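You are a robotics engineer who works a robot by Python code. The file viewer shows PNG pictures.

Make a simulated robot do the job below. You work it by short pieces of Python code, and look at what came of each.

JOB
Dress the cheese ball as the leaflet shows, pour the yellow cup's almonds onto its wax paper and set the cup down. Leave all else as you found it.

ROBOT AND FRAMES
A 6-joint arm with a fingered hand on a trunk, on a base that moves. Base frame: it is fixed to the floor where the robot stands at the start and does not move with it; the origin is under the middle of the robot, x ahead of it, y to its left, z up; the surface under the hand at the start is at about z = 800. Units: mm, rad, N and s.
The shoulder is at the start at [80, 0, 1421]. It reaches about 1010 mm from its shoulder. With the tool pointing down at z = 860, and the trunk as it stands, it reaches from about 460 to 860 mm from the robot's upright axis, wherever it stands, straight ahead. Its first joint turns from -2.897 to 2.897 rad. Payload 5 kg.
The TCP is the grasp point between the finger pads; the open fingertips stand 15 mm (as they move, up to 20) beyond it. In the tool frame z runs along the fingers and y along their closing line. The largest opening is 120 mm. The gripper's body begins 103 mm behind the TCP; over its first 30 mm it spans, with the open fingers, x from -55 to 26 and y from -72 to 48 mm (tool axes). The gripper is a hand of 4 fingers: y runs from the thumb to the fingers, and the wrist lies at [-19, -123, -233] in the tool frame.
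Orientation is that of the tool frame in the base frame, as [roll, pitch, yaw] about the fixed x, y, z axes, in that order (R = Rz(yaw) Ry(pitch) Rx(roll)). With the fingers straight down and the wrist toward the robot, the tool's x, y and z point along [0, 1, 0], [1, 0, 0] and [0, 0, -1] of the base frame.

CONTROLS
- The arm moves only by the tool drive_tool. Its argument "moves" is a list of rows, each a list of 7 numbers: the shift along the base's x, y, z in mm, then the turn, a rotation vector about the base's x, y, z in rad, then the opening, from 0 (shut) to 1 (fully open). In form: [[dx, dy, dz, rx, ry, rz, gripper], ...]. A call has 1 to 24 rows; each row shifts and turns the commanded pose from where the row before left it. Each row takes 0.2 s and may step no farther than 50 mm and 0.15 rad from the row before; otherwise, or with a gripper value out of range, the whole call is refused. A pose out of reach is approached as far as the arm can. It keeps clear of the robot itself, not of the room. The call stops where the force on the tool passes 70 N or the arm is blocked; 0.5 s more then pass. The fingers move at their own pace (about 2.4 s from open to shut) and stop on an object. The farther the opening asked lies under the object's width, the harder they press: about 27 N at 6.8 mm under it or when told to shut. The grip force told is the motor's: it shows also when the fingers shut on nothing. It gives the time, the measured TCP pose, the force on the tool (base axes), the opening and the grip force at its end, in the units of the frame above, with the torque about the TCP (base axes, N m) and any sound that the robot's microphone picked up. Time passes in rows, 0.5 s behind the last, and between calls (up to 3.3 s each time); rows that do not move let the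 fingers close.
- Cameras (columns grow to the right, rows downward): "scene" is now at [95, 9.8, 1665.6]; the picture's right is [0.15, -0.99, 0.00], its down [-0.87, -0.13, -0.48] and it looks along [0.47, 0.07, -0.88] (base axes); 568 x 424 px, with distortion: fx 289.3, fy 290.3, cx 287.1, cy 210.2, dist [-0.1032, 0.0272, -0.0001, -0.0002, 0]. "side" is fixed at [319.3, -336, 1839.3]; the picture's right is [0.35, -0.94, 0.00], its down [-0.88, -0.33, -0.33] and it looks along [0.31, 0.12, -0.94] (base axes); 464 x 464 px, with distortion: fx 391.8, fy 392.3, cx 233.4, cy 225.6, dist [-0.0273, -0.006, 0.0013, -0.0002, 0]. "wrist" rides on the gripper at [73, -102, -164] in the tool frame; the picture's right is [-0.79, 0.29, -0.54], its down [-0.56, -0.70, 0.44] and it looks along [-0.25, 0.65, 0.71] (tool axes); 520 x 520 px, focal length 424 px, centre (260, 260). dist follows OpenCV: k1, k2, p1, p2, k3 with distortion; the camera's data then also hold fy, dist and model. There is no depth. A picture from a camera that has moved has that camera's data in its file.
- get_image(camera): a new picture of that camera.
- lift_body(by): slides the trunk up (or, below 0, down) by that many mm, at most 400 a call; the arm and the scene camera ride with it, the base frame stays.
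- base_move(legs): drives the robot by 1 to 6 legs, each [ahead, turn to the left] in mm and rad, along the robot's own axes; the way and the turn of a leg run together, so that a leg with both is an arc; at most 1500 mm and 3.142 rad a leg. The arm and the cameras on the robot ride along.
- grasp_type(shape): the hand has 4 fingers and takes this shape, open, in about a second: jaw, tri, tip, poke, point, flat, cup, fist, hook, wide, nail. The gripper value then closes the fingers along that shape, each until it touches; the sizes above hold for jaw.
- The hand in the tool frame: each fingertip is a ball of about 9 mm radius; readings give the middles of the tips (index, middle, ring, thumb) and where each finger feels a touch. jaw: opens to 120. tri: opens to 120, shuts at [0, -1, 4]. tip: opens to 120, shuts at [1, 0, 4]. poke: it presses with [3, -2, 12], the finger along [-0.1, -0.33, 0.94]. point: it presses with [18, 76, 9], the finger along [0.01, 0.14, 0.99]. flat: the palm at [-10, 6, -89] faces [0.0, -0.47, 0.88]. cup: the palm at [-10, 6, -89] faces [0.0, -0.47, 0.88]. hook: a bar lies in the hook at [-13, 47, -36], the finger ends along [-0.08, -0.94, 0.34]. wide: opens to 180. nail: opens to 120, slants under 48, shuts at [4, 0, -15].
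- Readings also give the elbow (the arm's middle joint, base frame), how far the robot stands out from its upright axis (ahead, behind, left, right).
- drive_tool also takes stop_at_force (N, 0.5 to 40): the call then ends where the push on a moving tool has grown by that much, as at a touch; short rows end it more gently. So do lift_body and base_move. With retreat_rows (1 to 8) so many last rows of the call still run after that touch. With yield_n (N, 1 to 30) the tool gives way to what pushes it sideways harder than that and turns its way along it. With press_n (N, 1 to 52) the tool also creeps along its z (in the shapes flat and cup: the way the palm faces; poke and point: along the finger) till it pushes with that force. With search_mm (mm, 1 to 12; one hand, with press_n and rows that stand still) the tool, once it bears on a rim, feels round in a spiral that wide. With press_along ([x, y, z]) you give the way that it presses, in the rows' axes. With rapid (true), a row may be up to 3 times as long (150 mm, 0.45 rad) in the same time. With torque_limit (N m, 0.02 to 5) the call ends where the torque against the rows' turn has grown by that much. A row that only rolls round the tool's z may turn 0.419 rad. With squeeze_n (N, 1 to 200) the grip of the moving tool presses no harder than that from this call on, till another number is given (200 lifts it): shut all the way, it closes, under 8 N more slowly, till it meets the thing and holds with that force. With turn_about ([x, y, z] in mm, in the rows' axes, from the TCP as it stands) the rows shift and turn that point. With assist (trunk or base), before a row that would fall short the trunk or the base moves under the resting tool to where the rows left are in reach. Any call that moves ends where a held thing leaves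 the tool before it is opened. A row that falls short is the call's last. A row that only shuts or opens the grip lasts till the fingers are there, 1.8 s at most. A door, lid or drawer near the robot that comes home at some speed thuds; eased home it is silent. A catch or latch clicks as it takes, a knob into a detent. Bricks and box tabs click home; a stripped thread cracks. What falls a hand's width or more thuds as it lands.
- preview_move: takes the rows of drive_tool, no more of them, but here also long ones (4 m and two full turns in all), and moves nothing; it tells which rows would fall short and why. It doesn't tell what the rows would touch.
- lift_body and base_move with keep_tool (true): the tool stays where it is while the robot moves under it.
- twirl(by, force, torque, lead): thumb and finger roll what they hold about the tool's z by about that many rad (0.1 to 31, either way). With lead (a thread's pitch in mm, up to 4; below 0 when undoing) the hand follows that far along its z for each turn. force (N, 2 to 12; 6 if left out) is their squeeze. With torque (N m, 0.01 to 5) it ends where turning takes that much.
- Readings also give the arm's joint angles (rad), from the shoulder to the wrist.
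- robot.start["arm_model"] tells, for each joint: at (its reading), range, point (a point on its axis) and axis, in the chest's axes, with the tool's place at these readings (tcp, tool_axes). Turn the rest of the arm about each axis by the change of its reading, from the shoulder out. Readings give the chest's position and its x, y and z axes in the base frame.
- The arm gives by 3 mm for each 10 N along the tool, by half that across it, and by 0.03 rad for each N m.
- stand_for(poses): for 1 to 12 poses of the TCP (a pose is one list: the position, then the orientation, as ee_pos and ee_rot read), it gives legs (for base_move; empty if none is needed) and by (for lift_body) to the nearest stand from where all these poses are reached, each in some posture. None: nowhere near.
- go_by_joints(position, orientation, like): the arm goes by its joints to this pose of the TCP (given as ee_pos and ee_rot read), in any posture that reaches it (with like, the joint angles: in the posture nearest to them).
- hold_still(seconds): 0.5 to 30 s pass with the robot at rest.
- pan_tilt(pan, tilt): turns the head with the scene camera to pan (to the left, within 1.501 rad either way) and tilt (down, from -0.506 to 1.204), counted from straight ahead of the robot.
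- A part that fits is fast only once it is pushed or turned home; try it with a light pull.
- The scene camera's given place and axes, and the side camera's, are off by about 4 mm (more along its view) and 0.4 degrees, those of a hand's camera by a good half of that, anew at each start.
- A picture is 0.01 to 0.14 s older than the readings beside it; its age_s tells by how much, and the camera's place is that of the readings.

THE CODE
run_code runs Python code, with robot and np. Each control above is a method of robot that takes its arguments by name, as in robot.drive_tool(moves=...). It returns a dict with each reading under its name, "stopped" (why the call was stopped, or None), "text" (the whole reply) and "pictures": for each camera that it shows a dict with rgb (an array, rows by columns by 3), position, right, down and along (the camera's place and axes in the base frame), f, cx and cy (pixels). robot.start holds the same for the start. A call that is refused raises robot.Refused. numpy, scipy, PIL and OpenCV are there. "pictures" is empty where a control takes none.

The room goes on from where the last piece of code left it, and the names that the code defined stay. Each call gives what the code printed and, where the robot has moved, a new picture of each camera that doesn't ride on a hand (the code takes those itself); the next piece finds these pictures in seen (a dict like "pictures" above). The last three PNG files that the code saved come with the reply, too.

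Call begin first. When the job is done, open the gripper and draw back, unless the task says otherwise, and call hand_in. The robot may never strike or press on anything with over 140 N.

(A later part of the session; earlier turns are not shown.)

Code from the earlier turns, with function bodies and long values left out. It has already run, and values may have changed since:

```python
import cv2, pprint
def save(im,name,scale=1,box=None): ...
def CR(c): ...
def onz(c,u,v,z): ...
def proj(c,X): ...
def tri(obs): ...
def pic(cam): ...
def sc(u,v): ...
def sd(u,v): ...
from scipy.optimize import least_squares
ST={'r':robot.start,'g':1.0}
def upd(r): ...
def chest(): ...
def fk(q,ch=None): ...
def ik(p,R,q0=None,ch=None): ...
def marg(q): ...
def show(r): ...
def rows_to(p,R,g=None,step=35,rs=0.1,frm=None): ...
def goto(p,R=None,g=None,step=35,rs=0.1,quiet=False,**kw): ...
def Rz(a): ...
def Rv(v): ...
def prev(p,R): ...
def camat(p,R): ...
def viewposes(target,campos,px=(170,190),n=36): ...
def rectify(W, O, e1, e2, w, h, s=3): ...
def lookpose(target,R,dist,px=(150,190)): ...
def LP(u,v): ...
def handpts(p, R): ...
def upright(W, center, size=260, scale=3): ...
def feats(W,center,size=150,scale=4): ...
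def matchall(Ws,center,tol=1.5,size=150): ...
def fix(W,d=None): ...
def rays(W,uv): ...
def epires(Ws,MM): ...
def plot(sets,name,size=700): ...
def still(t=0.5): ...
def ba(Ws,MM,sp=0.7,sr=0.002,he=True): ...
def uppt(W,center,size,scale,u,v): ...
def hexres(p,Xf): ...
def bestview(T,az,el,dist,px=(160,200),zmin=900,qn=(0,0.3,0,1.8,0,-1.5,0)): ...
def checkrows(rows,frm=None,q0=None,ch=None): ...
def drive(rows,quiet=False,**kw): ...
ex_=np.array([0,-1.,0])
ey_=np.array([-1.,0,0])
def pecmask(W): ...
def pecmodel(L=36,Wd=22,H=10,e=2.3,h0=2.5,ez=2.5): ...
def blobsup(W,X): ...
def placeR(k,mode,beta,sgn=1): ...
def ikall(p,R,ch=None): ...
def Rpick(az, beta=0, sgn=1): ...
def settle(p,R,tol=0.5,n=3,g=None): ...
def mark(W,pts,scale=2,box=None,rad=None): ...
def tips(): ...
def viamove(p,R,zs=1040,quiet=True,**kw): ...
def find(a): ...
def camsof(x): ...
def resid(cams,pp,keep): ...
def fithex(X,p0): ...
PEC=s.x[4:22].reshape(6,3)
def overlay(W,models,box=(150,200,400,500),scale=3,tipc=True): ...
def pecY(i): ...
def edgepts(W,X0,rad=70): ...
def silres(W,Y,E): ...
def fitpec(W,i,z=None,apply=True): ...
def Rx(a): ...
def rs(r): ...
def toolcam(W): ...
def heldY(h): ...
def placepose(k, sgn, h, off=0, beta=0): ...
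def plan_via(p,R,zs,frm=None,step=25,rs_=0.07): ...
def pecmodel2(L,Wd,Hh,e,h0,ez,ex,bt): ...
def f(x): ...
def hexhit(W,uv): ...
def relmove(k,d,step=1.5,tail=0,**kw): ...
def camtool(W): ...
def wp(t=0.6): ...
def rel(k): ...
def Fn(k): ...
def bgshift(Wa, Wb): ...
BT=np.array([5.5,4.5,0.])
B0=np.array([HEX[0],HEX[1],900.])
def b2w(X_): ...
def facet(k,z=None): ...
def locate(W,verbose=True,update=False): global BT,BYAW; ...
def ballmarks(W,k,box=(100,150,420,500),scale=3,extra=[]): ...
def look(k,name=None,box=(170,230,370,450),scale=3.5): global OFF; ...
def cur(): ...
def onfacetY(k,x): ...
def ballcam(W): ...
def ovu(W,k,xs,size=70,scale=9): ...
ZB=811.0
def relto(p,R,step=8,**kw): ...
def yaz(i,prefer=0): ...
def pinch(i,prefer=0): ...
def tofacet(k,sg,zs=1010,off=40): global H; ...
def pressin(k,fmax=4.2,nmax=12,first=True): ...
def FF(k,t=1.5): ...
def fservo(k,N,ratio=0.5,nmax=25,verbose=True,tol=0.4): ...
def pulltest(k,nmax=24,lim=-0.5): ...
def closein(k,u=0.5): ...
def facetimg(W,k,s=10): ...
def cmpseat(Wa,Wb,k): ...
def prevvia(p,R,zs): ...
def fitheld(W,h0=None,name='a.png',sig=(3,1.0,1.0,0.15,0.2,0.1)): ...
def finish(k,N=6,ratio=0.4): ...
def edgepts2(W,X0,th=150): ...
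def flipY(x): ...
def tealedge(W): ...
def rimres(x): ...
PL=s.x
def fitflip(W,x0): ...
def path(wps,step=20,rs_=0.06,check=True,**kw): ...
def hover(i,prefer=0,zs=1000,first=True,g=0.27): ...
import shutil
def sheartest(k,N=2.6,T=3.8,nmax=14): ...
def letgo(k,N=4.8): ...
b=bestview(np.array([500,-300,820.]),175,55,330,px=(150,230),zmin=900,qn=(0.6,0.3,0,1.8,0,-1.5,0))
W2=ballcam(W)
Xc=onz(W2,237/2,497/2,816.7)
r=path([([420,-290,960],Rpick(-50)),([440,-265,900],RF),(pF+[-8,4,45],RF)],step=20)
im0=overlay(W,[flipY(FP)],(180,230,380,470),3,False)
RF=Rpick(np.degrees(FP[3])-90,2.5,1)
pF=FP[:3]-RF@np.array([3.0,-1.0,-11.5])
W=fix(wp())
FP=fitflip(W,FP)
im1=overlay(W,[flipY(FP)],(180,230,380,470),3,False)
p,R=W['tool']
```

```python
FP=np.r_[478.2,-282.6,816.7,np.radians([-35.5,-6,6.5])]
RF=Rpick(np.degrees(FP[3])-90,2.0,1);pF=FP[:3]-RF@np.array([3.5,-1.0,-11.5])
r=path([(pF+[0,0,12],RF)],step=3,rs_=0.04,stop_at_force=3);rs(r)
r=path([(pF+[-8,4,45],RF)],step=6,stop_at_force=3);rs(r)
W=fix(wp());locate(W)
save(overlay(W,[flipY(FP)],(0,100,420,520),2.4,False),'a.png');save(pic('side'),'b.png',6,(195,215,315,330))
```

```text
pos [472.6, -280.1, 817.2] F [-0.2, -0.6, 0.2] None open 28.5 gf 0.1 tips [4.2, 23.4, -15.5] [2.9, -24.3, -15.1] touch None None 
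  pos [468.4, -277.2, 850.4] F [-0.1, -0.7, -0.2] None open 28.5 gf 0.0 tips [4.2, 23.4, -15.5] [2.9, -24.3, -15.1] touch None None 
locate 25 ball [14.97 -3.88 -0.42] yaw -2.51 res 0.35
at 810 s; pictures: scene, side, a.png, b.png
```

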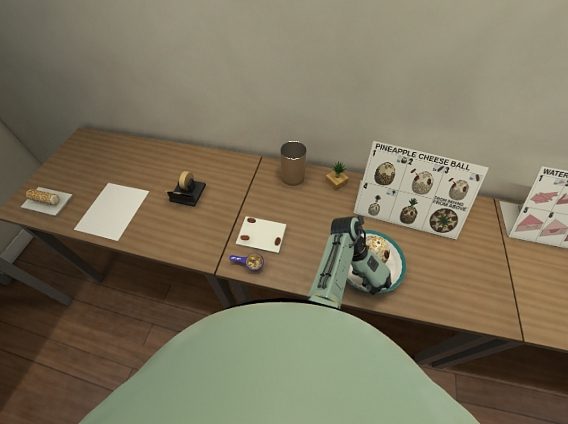

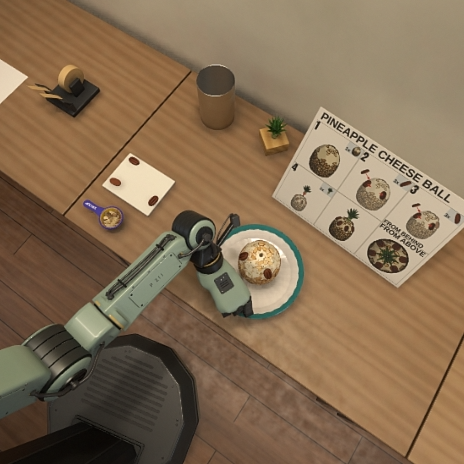

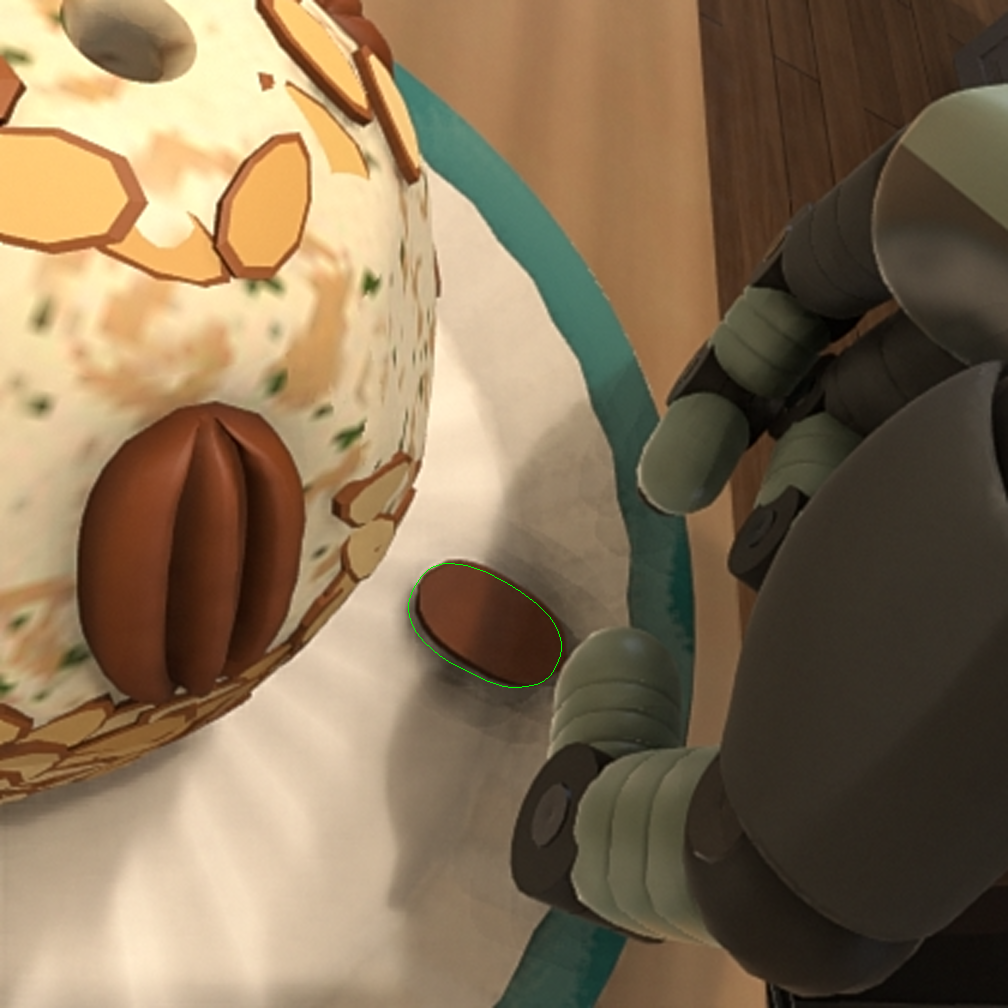

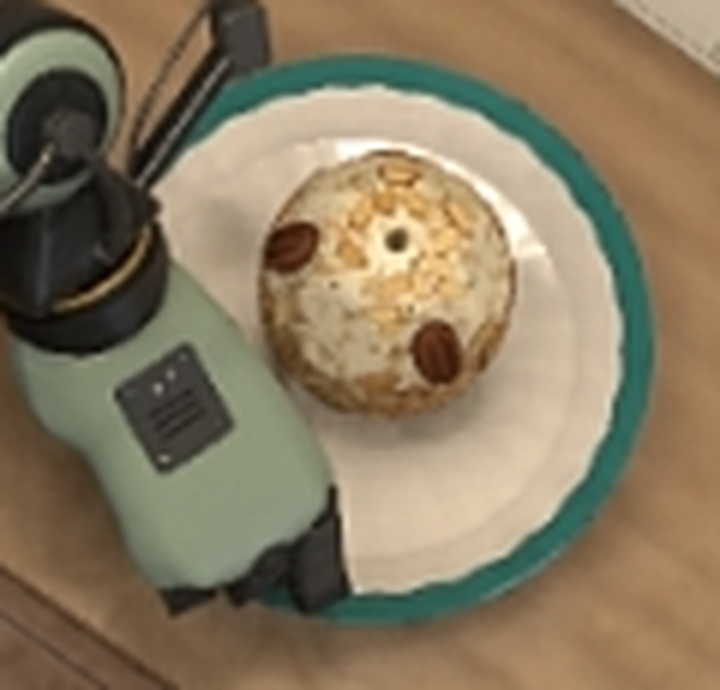

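```python
_fitflip=fitflip
def fitflip(W,x0,tol=6):
    x=_fitflip(W,x0)
    if np.linalg.norm(x[:2]-x0[:2])>tol or abs(x[3]-x0[3])>0.3: print('  rejected');return x0
    return x
_fitpec=fitpec
def fitpec(W,i,z=None,apply=True,tol=6):
    x=_fitpec(W,i,z,False)
    if np.linalg.norm(x[:2]-PEC[i][:2])>tol or abs(x[2]-PEC[i][2])>15: raise RuntimeError('fit rejected')
    if apply: PEC[i]=x
    return x
FP=fitflip(W,FP)
RF=Rpick(np.degrees(FP[3])-90+3,2.0,1);pF=FP[:3]-RF@np.array([3.3,-1.0,-11.5])
p0,R0=W['tool']
rows=rows_to(pF+[0,0,12],RF,step=5,frm=(p0,R0))+rows_to(pF,RF,step=2,frm=(pF+[0,0,12],RF))
r=drive(rows,True,stop_at_force=3);rs(r)
W0=fix(wp());p,R=W0['tool'];print(R.T@(FP[:3]-p))
save(overlay(W0,[flipY(FP)],(180,230,380,470),4,False),'a.png')
```

```text
flip [ 476.5  -282.92  816.7 ] [-36.83  -4.15   6.13] 152 0.47
pos [474.5, -282.1, 812.4] rot [3.137, 0.034, -0.59] F [2.2, -0.5, 0.6] M [0.0, 0.06, 0.07] open 28.5 gf 0.1 q [0.356, 0.307, 0.0, 1.061, -0.625, -1.567, 1.854] stop stopped in row 12: the force on the tool changed by as much as was asked; the commanded pose now lies on the row's line, as far along as the tool got
    {'touch': [[-3.8, 45.7, -16.6], None, None, None], "joints allow a turn about the tool's z of": [0.698, -3.491], 'stopped in row 12': "the force on the tool changed by as much as was asked; the commanded pose now lies on the row's line, as far along as the tool got"}
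  pos [474.5, -282.1, 812.4] F [2.2, -0.5, 0.6] None open 28.5 gf 0.1 tips [4.2, 23.6, -14.8] [2.9, -24.3, -15.1] touch [[-3.8, 45.7, -16.6], None, None, None] None stopped in row 12: the force on the tool
[ 2.1  -0.82 -4.79]
at 814 s; pictures: scene, side, a.png
```

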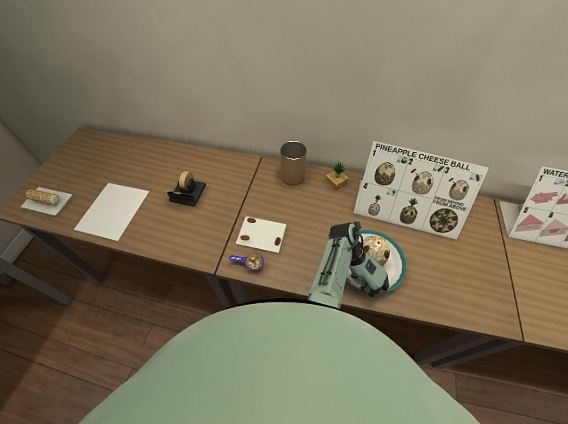

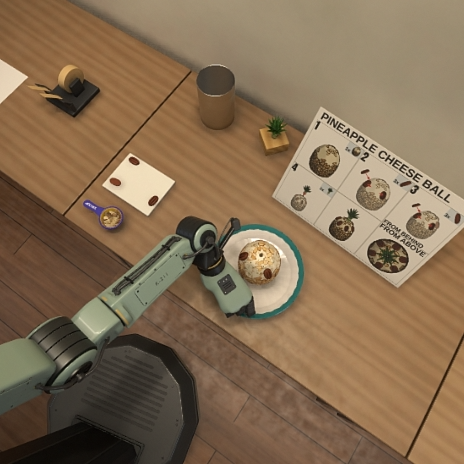

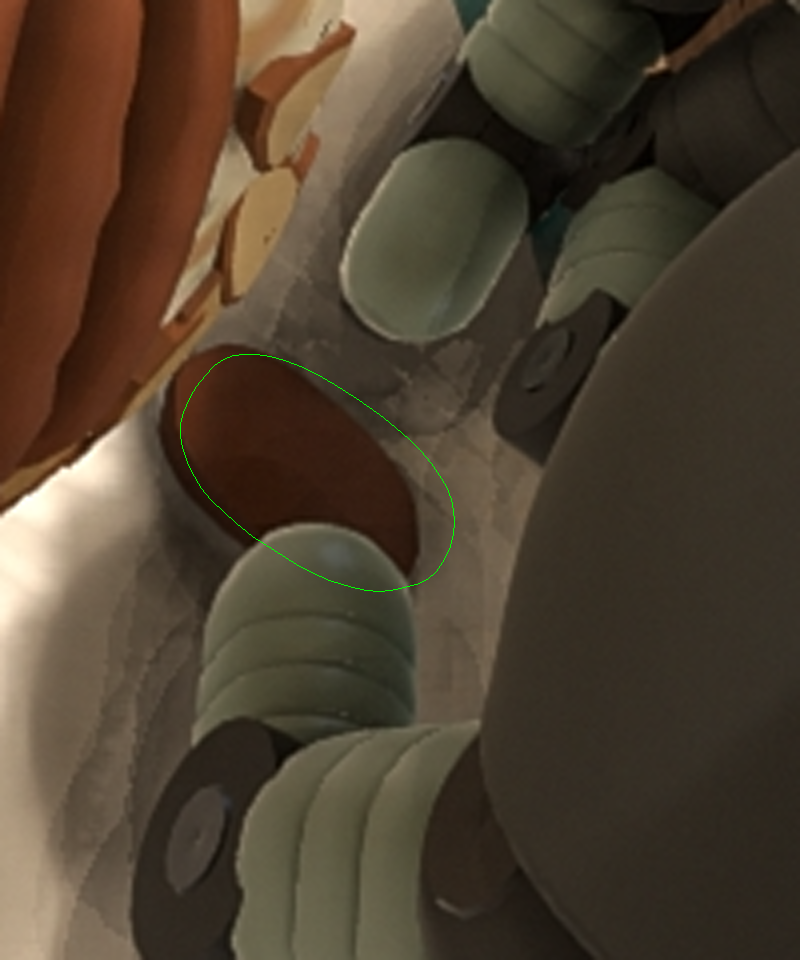

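```python
def fitflip2(W,x0,tol=7):
    # only edge points near the prior outline
    a=np.asarray(W['rgb'],float);r_,g_,b_=a[...,0],a[...,1],a[...,2]
    m=((g_<0.62*r_+4)&(b_<g_+8)&(r_>g_+6)).astype(np.uint8);m=cv2.morphologyEx(m,cv2.MORPH_OPEN,np.ones((3,3),np.uint8))
    E=np.vstack([c[:,0] for c in cv2.findContours(m,cv2.RETR_EXTERNAL,cv2.CHAIN_APPROX_NONE)[0]]).astype(float)
    ok=cv2.dilate(((r_-g_)<8).astype(np.uint8),np.ones((7,7),np.uint8));E=np.array([e for e in E if not ok[int(e[1]),int(e[0])]])
    mk=lambda y:np.r_[y[0],y[1],x0[2],y[2],y[3],y[4]];y=np.r_[x0[:2],x0[3:]];y0=y.copy()
    for t in (10,5,2.5):
        Ei=E[np.abs(silres(W,flipY(mk(y)),E))<t]
        y=least_squares(lambda y:np.r_[silres(W,flipY(mk(y)),Ei)+0.4,(y[3:]-y0[3:])/0.03,(y[:2]-y0[:2])/3,(y[2]-y0[2])/0.1],y,loss='soft_l1').x
    x=mk(y);print('flip',x[:3],np.degrees(x[3:]),len(Ei))
    if np.linalg.norm(x[:2]-x0[:2])>tol: print('rejected');return x0
    return x
FP=fitflip2(W0,FP)
RF=Rpick(-109,1.5,1);pF=FP[:3]-RF@np.array([3.0,-1.0,-11.8])
p0,R0=W0['tool']
rows=rows_to(pF+[0,0,9],RF,step=2,rs=0.04,frm=(p0,R0))+rows_to(pF,RF,step=1.5,frm=(pF+[0,0,9],RF))
r=drive(rows,True,stop_at_force=3);rs(r)
W0=fix(wp());FP=fitflip2(W0,FP);p,R=W0['tool'];print(R.T@(FP[:3]-p))
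save(overlay(W0,[flipY(FP)],(180,230,380,470),4,False),'a.png')
```

```text
flip [ 479.98 -283.14  816.7 ] [-39.77  -1.15  -1.78] 110
  pos [476.7, -283.4, 804.2] F [0.0, -0.9, 1.8] None open 28.9 gf 0.0 tips [2.9, 23.6, -14.7] [2.9, -24.3, -15.1] touch [None, None, None, [-6.8, -53.8, -15.4]] None 
flip [ 479.09 -284.74  816.7 ] [-41.7   -0.83   0.38] 79
[  2.98  -0.43 -11.41]
at 818 s; pictures: scene, side, a.png
```

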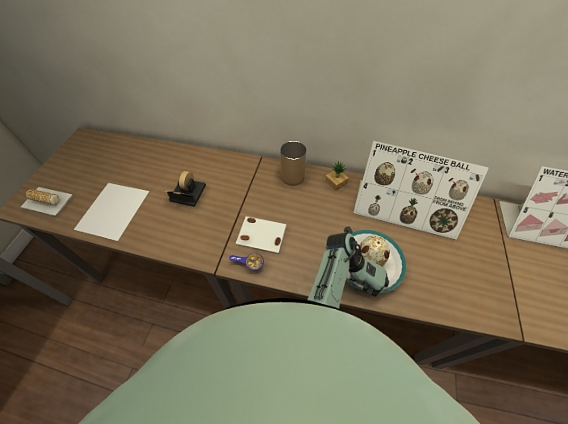

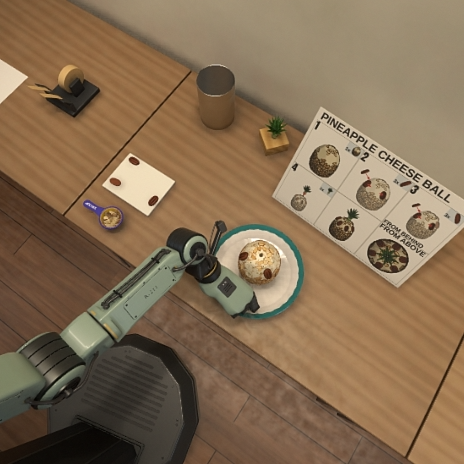

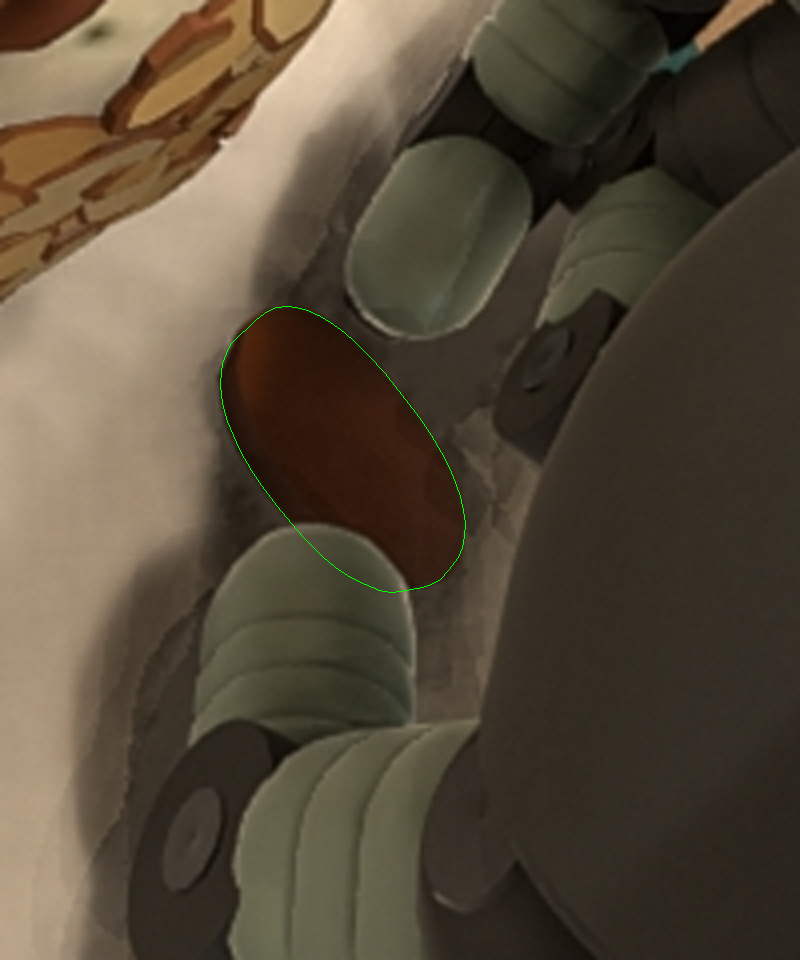

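```python
RF=Rpick(-116,1.5,1);pF=FP[:3]-RF@np.array([3.0,-1.0,-12.3])
r=relto(pF,RF,step=0.7,stop_at_force=3);rs(r)
W0=fix(wp());FP=fitflip2(W0,FP);p,R=W0['tool'];print(R.T@(FP[:3]-p))
r=drive([[0,0,0,0,0,0,0.0]]*4,True,squeeze_n=4);rs(r)
W1=fix(wp(0.5))
r=drive([[0,0,3,0,0,0,0.0]]*4,True);rs(r)
W2=fix(wp());rs(ST['r'])
save(np.hstack([overlay(W_,[],(210,240,370,430),3.2,False) for W_ in (W0,W1,W2)]),'b.png')
```

```text
pos [476.7, -283.7, 803.7] rot [3.137, 0.033, -0.445] F [1.0, 0.6, 0.4] M [-0.04, 0.07, 0.01] open 29.9 gf 0.0 q [0.354, 0.267, 0.0, 1.096, -0.646, -1.482, 1.742] stop stopped in row 2: the force on the tool changed by as much as was asked; the commanded pose now lies on the row's line, as far along as the tool got
    {"joints allow a turn about the tool's z of": [0.873, -3.316], 'stopped in row 2': "the force on the tool changed by as much as was asked; the commanded pose now lies on the row's line, as far along as the tool got"}
  pos [476.7, -283.7, 803.7] F [1.0, 0.6, 0.4] None open 29.9 gf 0.0 tips [3.3, 23.7, -15.0] [2.2, -24.2, -16.1] touch None None stopped in row 2: the force on the tool 
flip [ 479.83 -284.02  816.7 ] [-42.61  -0.85   1.11] 78
[  1.97  -1.19 -11.83]
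  pos [477.4, -283.2, 805.6] F [0.0, -0.4, 2.3] [0.76, 0.01, 1.0] open 14.2 gf 2.8 tips [4.9, 13.4, -14.7] [3.1, -19.5, -17.3] touch [[5.4, 7.3, -13.8], None, None, [1.0, -11.9, -9.8]] None 
  pos [475.4, -283.9, 816.3] F [0.3, -0.2, 0.3] None open 12.3 gf 2.8 tips [5.6, 12.5, -14.8] [2.8, -18.8, -16.9] touch [[3.7, 5.9, -13.3], None, None, [-2.1, -12.5, -7.2]] None 
  pos [475.3, -283.9, 815.9] F [-0.2, 0.8, -0.2] [-0.01, 0.17, -0.3] open 12.3 gf 3.1 tips [5.6, 12.5, -14.8] [2.8, -18.8, -16.9] touch [[4.0, 6.0, -12.4], None, None, [-2.0, -12.7, -6.2]] None
at 823 s; pictures: scene, side, b.png
```

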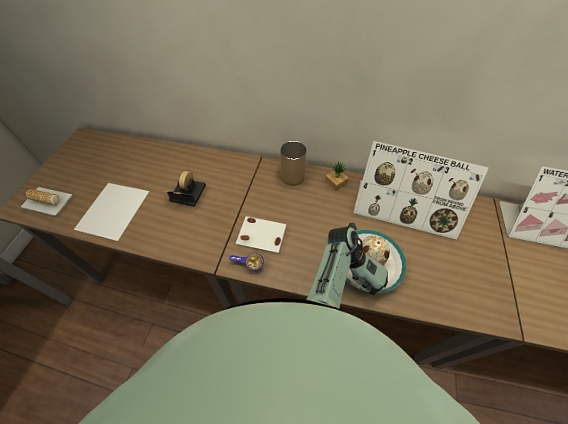

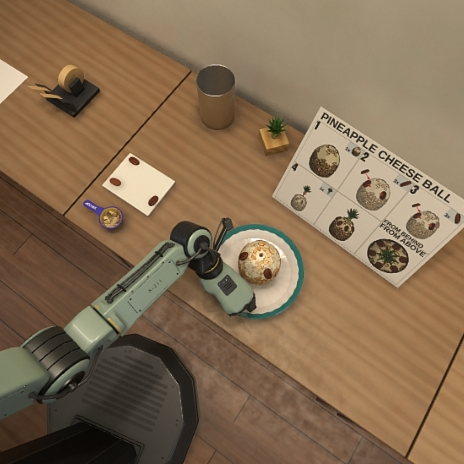

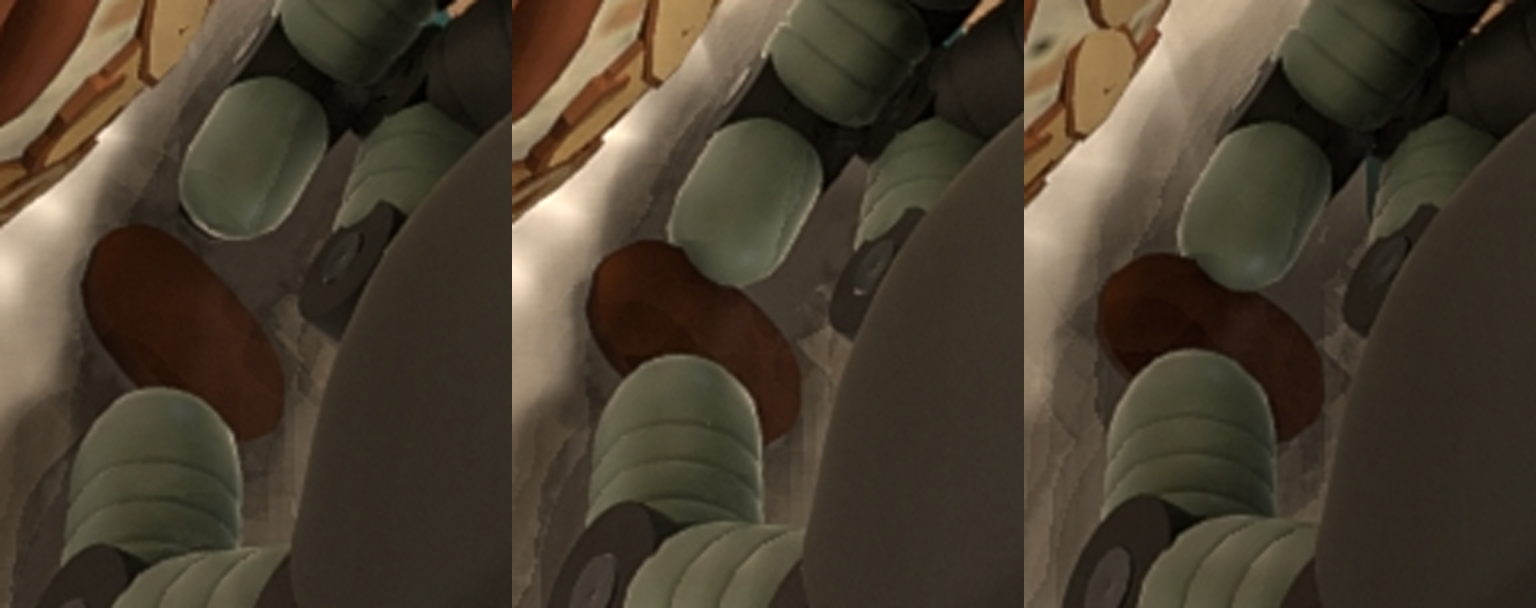

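```python
p,R=cur();out=-R[:,0]*[1,1,0]
r=path([(p+[0,0,20]+out*4,R),(p+[0,0,55]+out*30,R)],step=7);rs(r)
RB=Rpick(-8)
r=path([([490,-160,875],Rpick(-85)),([600,-50,880],Rpick(-40)),([698,72,850],RB),([698,72,820],RB)],step=14);rs(r)
r=drive([[0,0,-1.0,0,0,0,0]]*16,True,stop_at_force=2.0);rs(r)
r=drive([[0,0,0,0,0,0,0.25]],True)
p,R=cur();r=path([(p+[0,0,40],R),([690,40,930],R)],step=12)
W=fix(wp());save(rectify(W,np.array([785,205,812.]),ex_,ey_,220,200,4),'b.png')
```

```text
pos [448.9, -270.2, 872.0] F [-0.5, -0.5, -0.1] None open 12.3 gf 3.4 tips [5.6, 12.5, -14.8] [2.8, -18.8, -16.9] touch [[4.5, 6.3, -13.6], None, None, [-1.5, -12.1, -6.8]] None 
  pos [699.5, 73.6, 819.6] F [0.2, 0.0, -0.2] None open 12.3 gf 2.9 tips [5.6, 12.5, -14.8] [2.8, -18.8, -16.9] touch [[4.0, 6.0, -12.9], None, None, [-2.6, -10.4, -7.0]] None 
pos [699.4, 71.2, 811.0] rot [-3.141, 0.004, 1.434] F [0.9, 0.4, 0.6] M [0.02, -0.01, 0.02] open 12.0 gf 2.7 q [-0.148, 0.358, 0.0, 0.977, -0.257, -0.726, 0.417] stop stopped in row 13: the force on the tool changed by as much as was asked; the commanded pose now lies on the row's line, as far along as the tool got
    {'touch': [[4.4, 6.6, -13.4], None, None, [-0.6, -12.5, -7.0]], "joints allow a turn about the tool's z of": [0.873, -1.047], 'stopped in row 13': "the force on the tool changed by as much as was asked; the commanded pose now lies on the row's line, as far along as the tool got"}
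  pos [699.4, 71.2, 811.0] F [0.9, 0.4, 0.6] None open 12.0 gf 2.7 tips [5.6, 12.5, -14.8] [2.8, -18.8, -16.9] touch [[4.4, 6.6, -13.4], None, None, [-0.6, -12.5, -7.0]] None stopped in row 13: the force on the tool
at 842 s; pictures: scene, side, b.png
```

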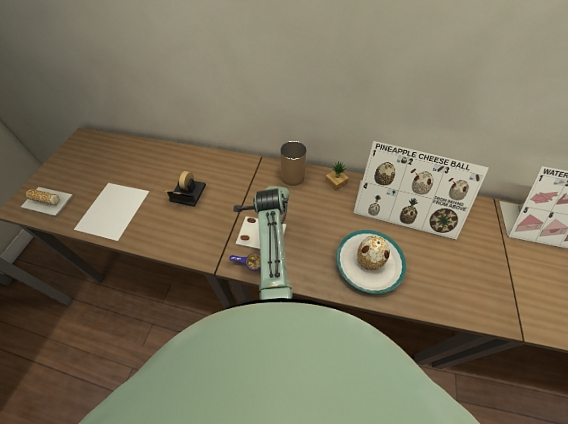

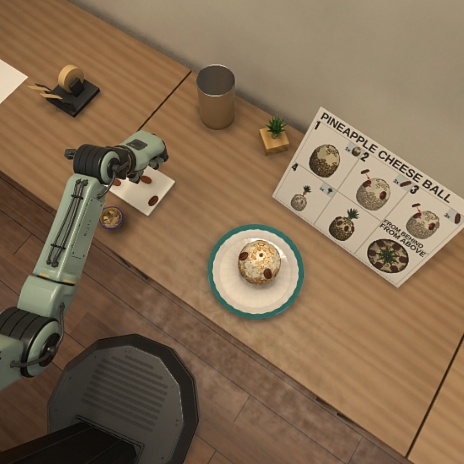

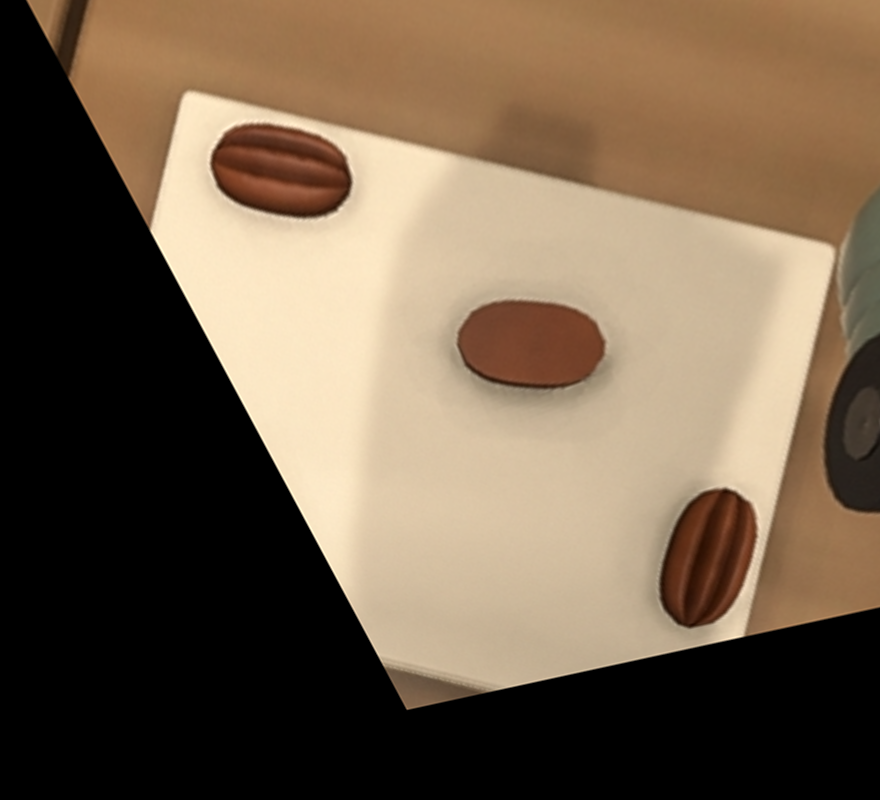

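```python
fitpec(W,0);fitpec(W,5)
hover(0,zs=900,g=0.24)
def nudge(i,dist,prefer=0,sign=-1):
    a,b,t=PEC[i];R=Rpick(yaz(i,prefer))
    relto(np.array([a,b,ZB-1.5])-R@np.array([0.5,-1.0,0]),R,step=3,stop_at_force=3)
    v=R[:,1]*sign*(dist+7);n_=int(np.ceil((dist+7)/2))
    r=drive([[*map(float,v/n_),0,0,0,ST['g']]]*n_,True,stop_at_force=3);rs(r)
    r=drive([[*map(float,-R[:,1]*sign*3.5),0,0,0,ST['g']]]*2+[[0,0,5,0,0,0,ST['g']]]*4,True)
    PEC[i][:2]+=R[:2,1]*sign*dist
    W=fix(wp());fitpec(W,i,tol=9);save(overlay(W,[pecY(i)],(150,200,400,490),3,False),'b.png')
nudge(0,13)
```

```text
pec 0 [741.75 134.77  78.52] d [-2.77  0.02  0.28] n 123 res -0.05 0.23
pec 5 [645.52  28.5  -17.47] d [ 0.24  0.98 -0.66] n 136 res -0.01 0.22
pec 0 [743.   134.28  78.89] d [ 1.25 -0.49  0.38] n 86 res 0.16 0.27
pec 0 [743.36 134.4   78.8 ] d [ 0.36  0.12 -0.09] n 49 res 0.06 0.37
pecan in tool [ 3.65 -2.55  9.02] tips [4.1, 23.9, -14.9] [3.1, -24.5, -17.2]
  pos [725.0, 136.5, 808.3] F [0.0, 0.3, -0.1] None open 30.4 gf 0.0 tips [4.1, 23.9, -14.9] [3.1, -24.5, -17.2] touch None None 
pec 0 [733.08 136.51  78.79] d [ 2.48 -0.41 -0.01] n 51 res 0.01 0.3
at 853 s; pictures: scene, side, a.png, b.png
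```

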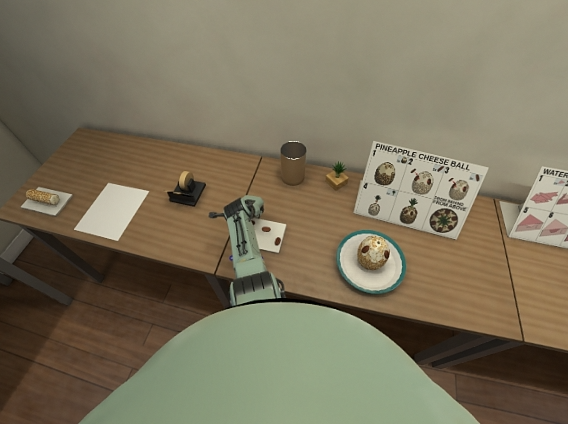

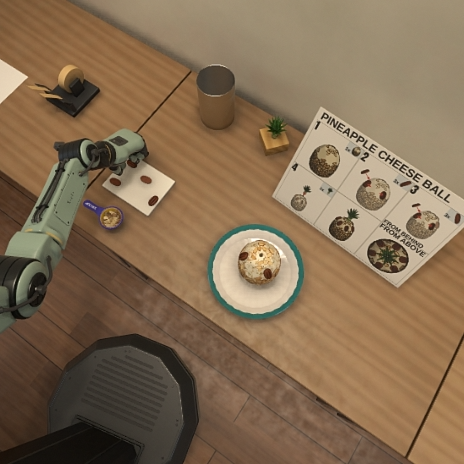

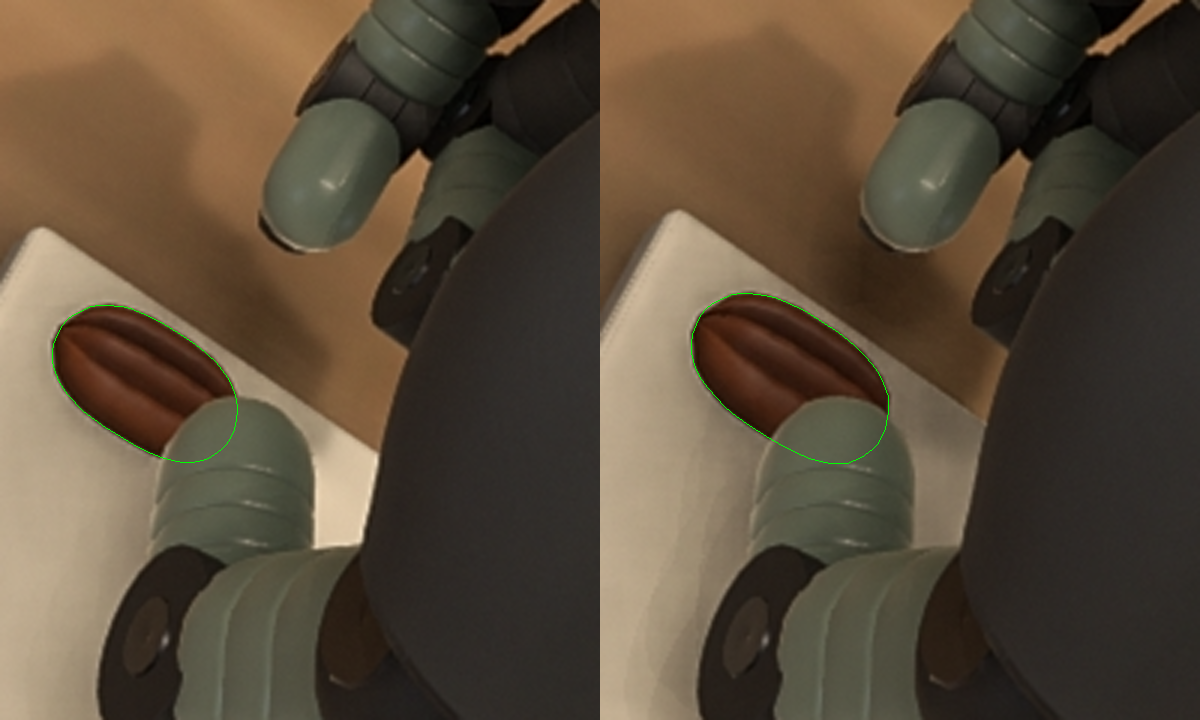

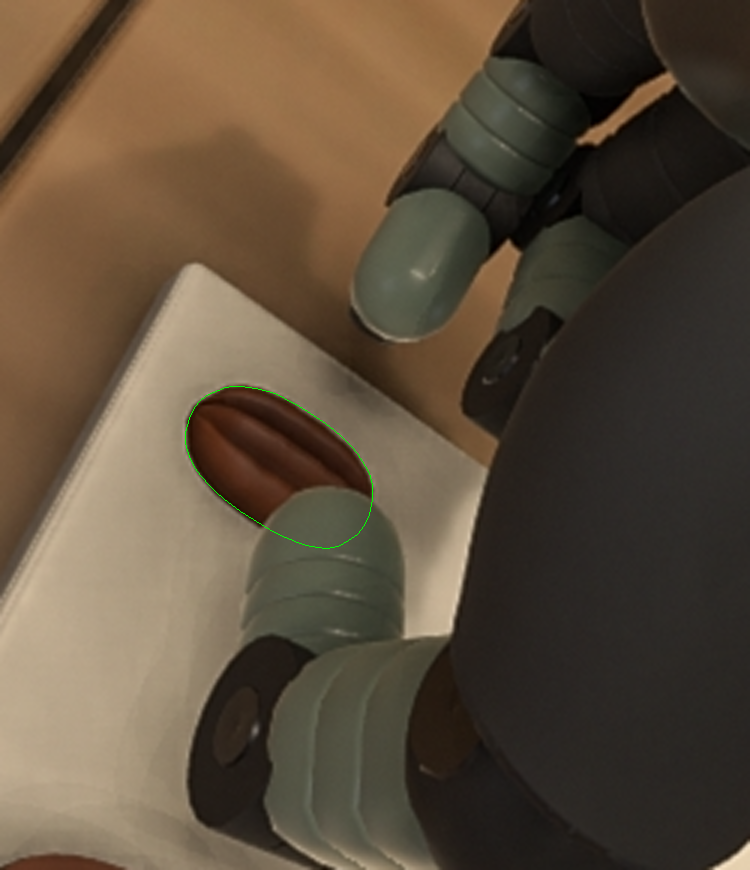

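```python
hover(0,first=False)
pinch(0)
r=drive([[0,0,8,0,0,0,0.0]]*4,True);rs(r);shutil.copy('b.png','c.png')
r=upd(robot.lift_body(by=-70));print(r['ee_pos'],r['chest position']) if False else None
```

```text
pec 0 [732.69 136.56  76.71] d [-0.39  0.05 -2.08] n 76 res 0.15 0.29
pec 0 [731.49 136.47  76.59] d [-1.21 -0.09 -0.12] n 64 res 0.04 0.32
pecan in tool [ 4.5  -2.31  7.73] tips [4.1, 23.9, -14.9] [3.1, -24.5, -17.2]
  pos [733.8, 132.6, 806.5] F [-0.4, -0.2, 3.7] [0.05, -0.22, 1.39] open 29.7 gf 0.1 tips [4.0, 23.2, -14.9] [3.1, -24.5, -17.2] touch [[7.8, 19.3, -6.5], None, None, None] None 
  pos [733.6, 132.7, 804.6] F [-0.8, -0.4, 3.4] [-0.01, -0.62, 2.71] open 13.2 gf 5.5 tips [5.0, 14.0, -14.7] [3.5, -18.4, -16.6] touch [[3.0, 7.7, -7.7], None, None, [-0.6, -11.4, -7.7]] None 
  pos [731.9, 132.0, 820.5] F [0.2, 0.5, -0.6] None open 12.7 gf 4.8 tips [5.0, 14.0, -14.7] [3.5, -18.4, -16.6] touch [[1.4, 7.0, -7.8], None, None, [-0.5, -11.0, -7.5]] None 
  pos [732.1, 132.1, 820.6] F [-0.2, 0.2, 0.2] [0.09, -0.08, 0.01] open 12.7 gf 5.2 tips [5.0, 14.0, -14.7] [3.5, -18.4, -16.6] touch [[0.9, 7.2, -8.3], None, None, [-1.3, -11.0, -7.9]] None 
  pos [733.7, 131.7, 853.1] F [0.4, -0.1, -0.2] None open 12.7 gf 4.8 tips [5.0, 14.0, -14.7] [3.5, -18.4, -16.6] touch [[1.3, 6.8, -8.6], None, None, [0.0, -10.6, -7.8]] None
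at 865 s; pictures: scene, side, a.png, b.png, c.png
```

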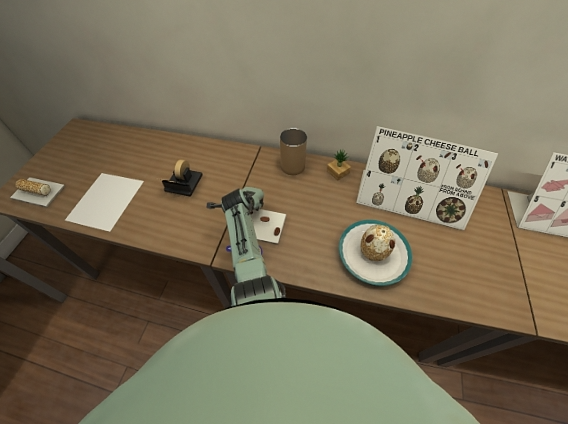

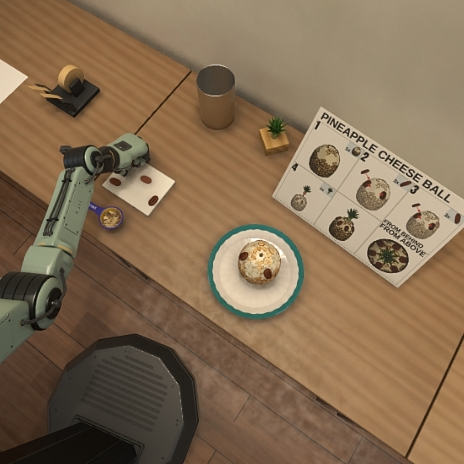

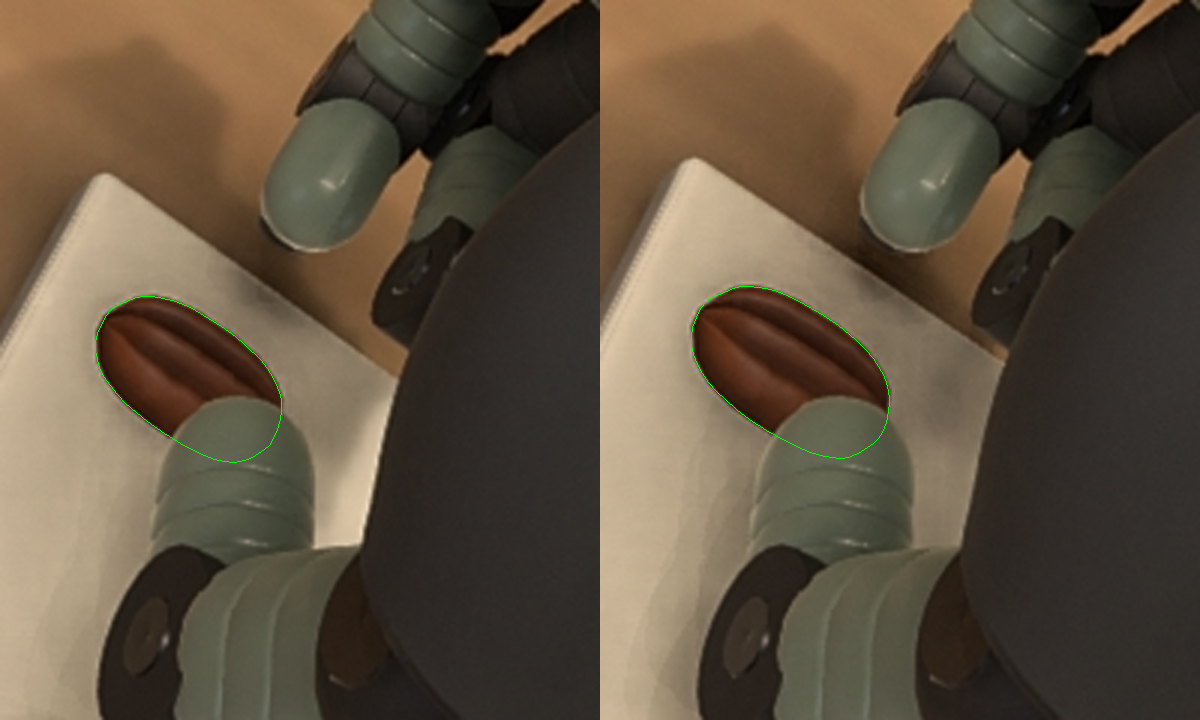

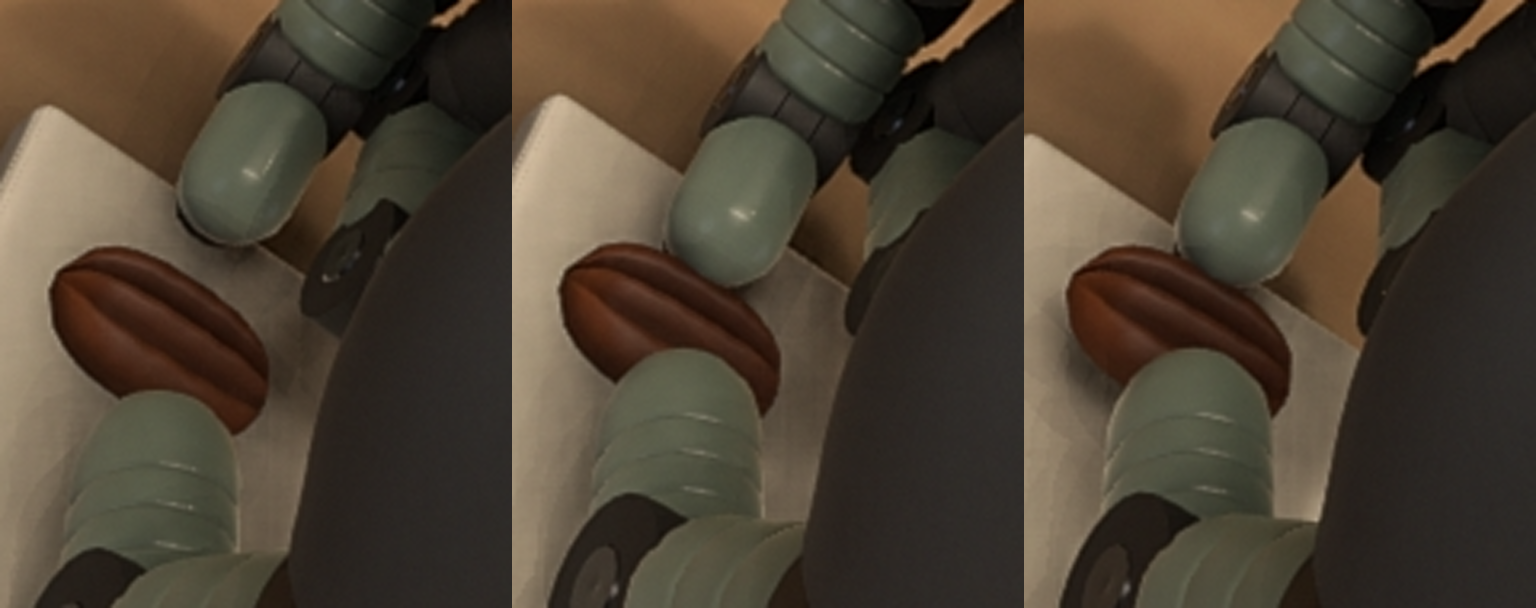

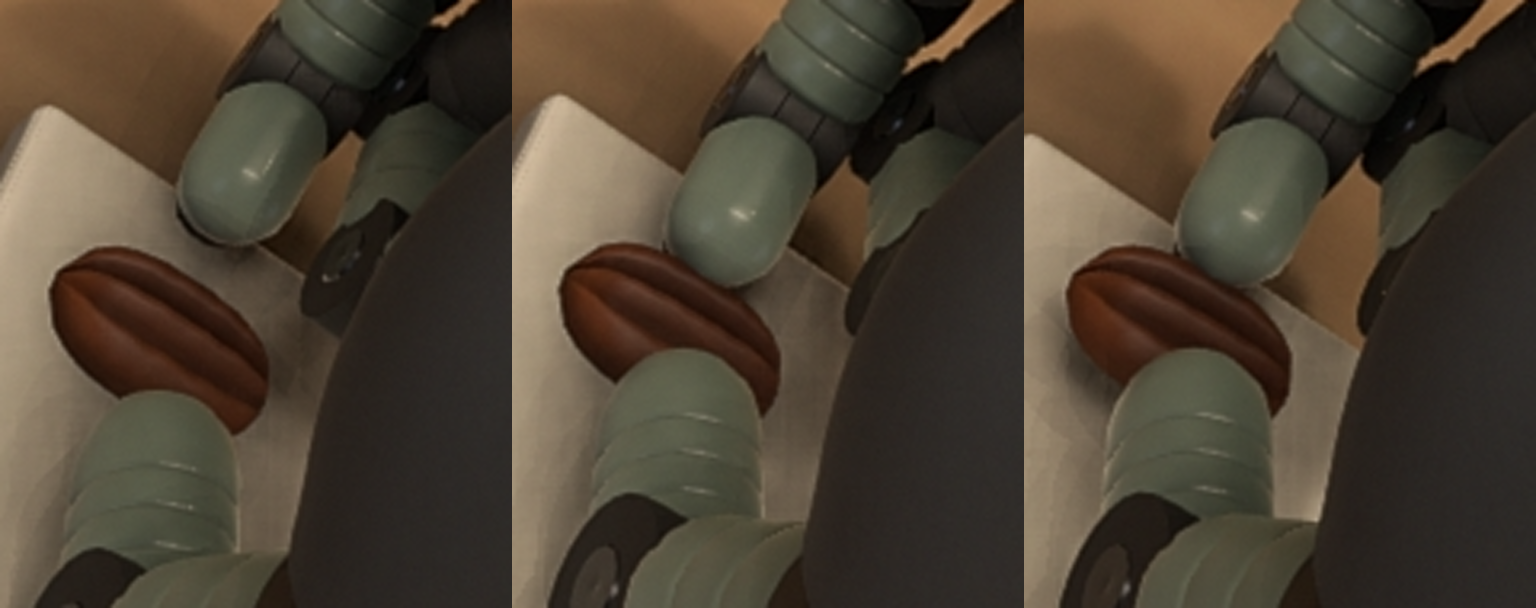

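```python
print(r['text'])
W=fix(wp());print(ST['r']['text']);save(W,'a.png',2)
```

```text
clock: 864.5
ee_pos: [737.7, 132.9, 803.0]
ee_rot: [3.126, -0.016, 1.336]
ft_force: [-6.4, -1.7, 35.4]
moment: [0.28, 0.05, 0.08]
opening: 17.1
grip_force: 4.6
shape: nail
fingertips: [[6.1, 14.2, -16.9], [-11.1, -4.1, -68.4], [-32.7, -6.0, -76.2], [1.6, -18.8, -17.5]]
touch: [[5.5, 12.7, -8.6], -, -, [1.0, -15.8, -9.1]]
joint angles: [-0.267, 0.473, 0.0, 0.963, -0.377, -0.871, 0.66]
elbow: [291.7, 55.2, 1117.2]
trunk travel left (down, up): [-737.0, 103.0]
robot x, y, heading: [0.1, -0.0, -0.01]
stands out: [805.0, 296.0, 338.0, 338.0]
chest position: [-5.1, -1.4, 1462.0]
chest axes: [[1.0, -0.0057, 0.0042], [0.0057, 1.0, 0.0009], [-0.0042, -0.0008, 1.0]]
head pan, tilt: [0.0, 0.948]
clock: 865.1
ee_pos: [737.7, 132.9, 802.9]
ee_rot: [3.126, -0.016, 1.338]
ft_force: [-8.1, -1.1, 34.9]
mean force: [-7.19, -2.07, 35.05]
moment: [0.2, 0.02, 0.02]
opening: 17.1
grip_force: 5.2
shape: nail
fingertips: [[6.1, 14.2, -16.9], [-11.1, -4.1, -68.4], [-32.7, -6.0, -76.2], [1.6, -18.8, -17.5]]
touch: [[4.4, 13.7, -8.5], -, -, [1.1, -15.7, -9.0]]
joint angles: [-0.267, 0.473, 0.0, 0.962, -0.375, -0.869, 0.66]
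elbow: [294.3, 56.2, 1114.5]
trunk travel left (down, up): [-737.0, 103.0]
robot x, y, heading: [0.2, -0.0, -0.01]
stands out: [805.0, 296.0, 338.0, 338.0]
chest position: [-5.5, -1.5, 1461.8]
chest axes: [[1.0, -0.0057, 0.0046], [0.0057, 1.0, 0.0009], [-0.0046, -0.0009, 1.0]]
head pan, tilt: [0.0, 0.948]
at 865 s; pictures: scene, side, a.png
```

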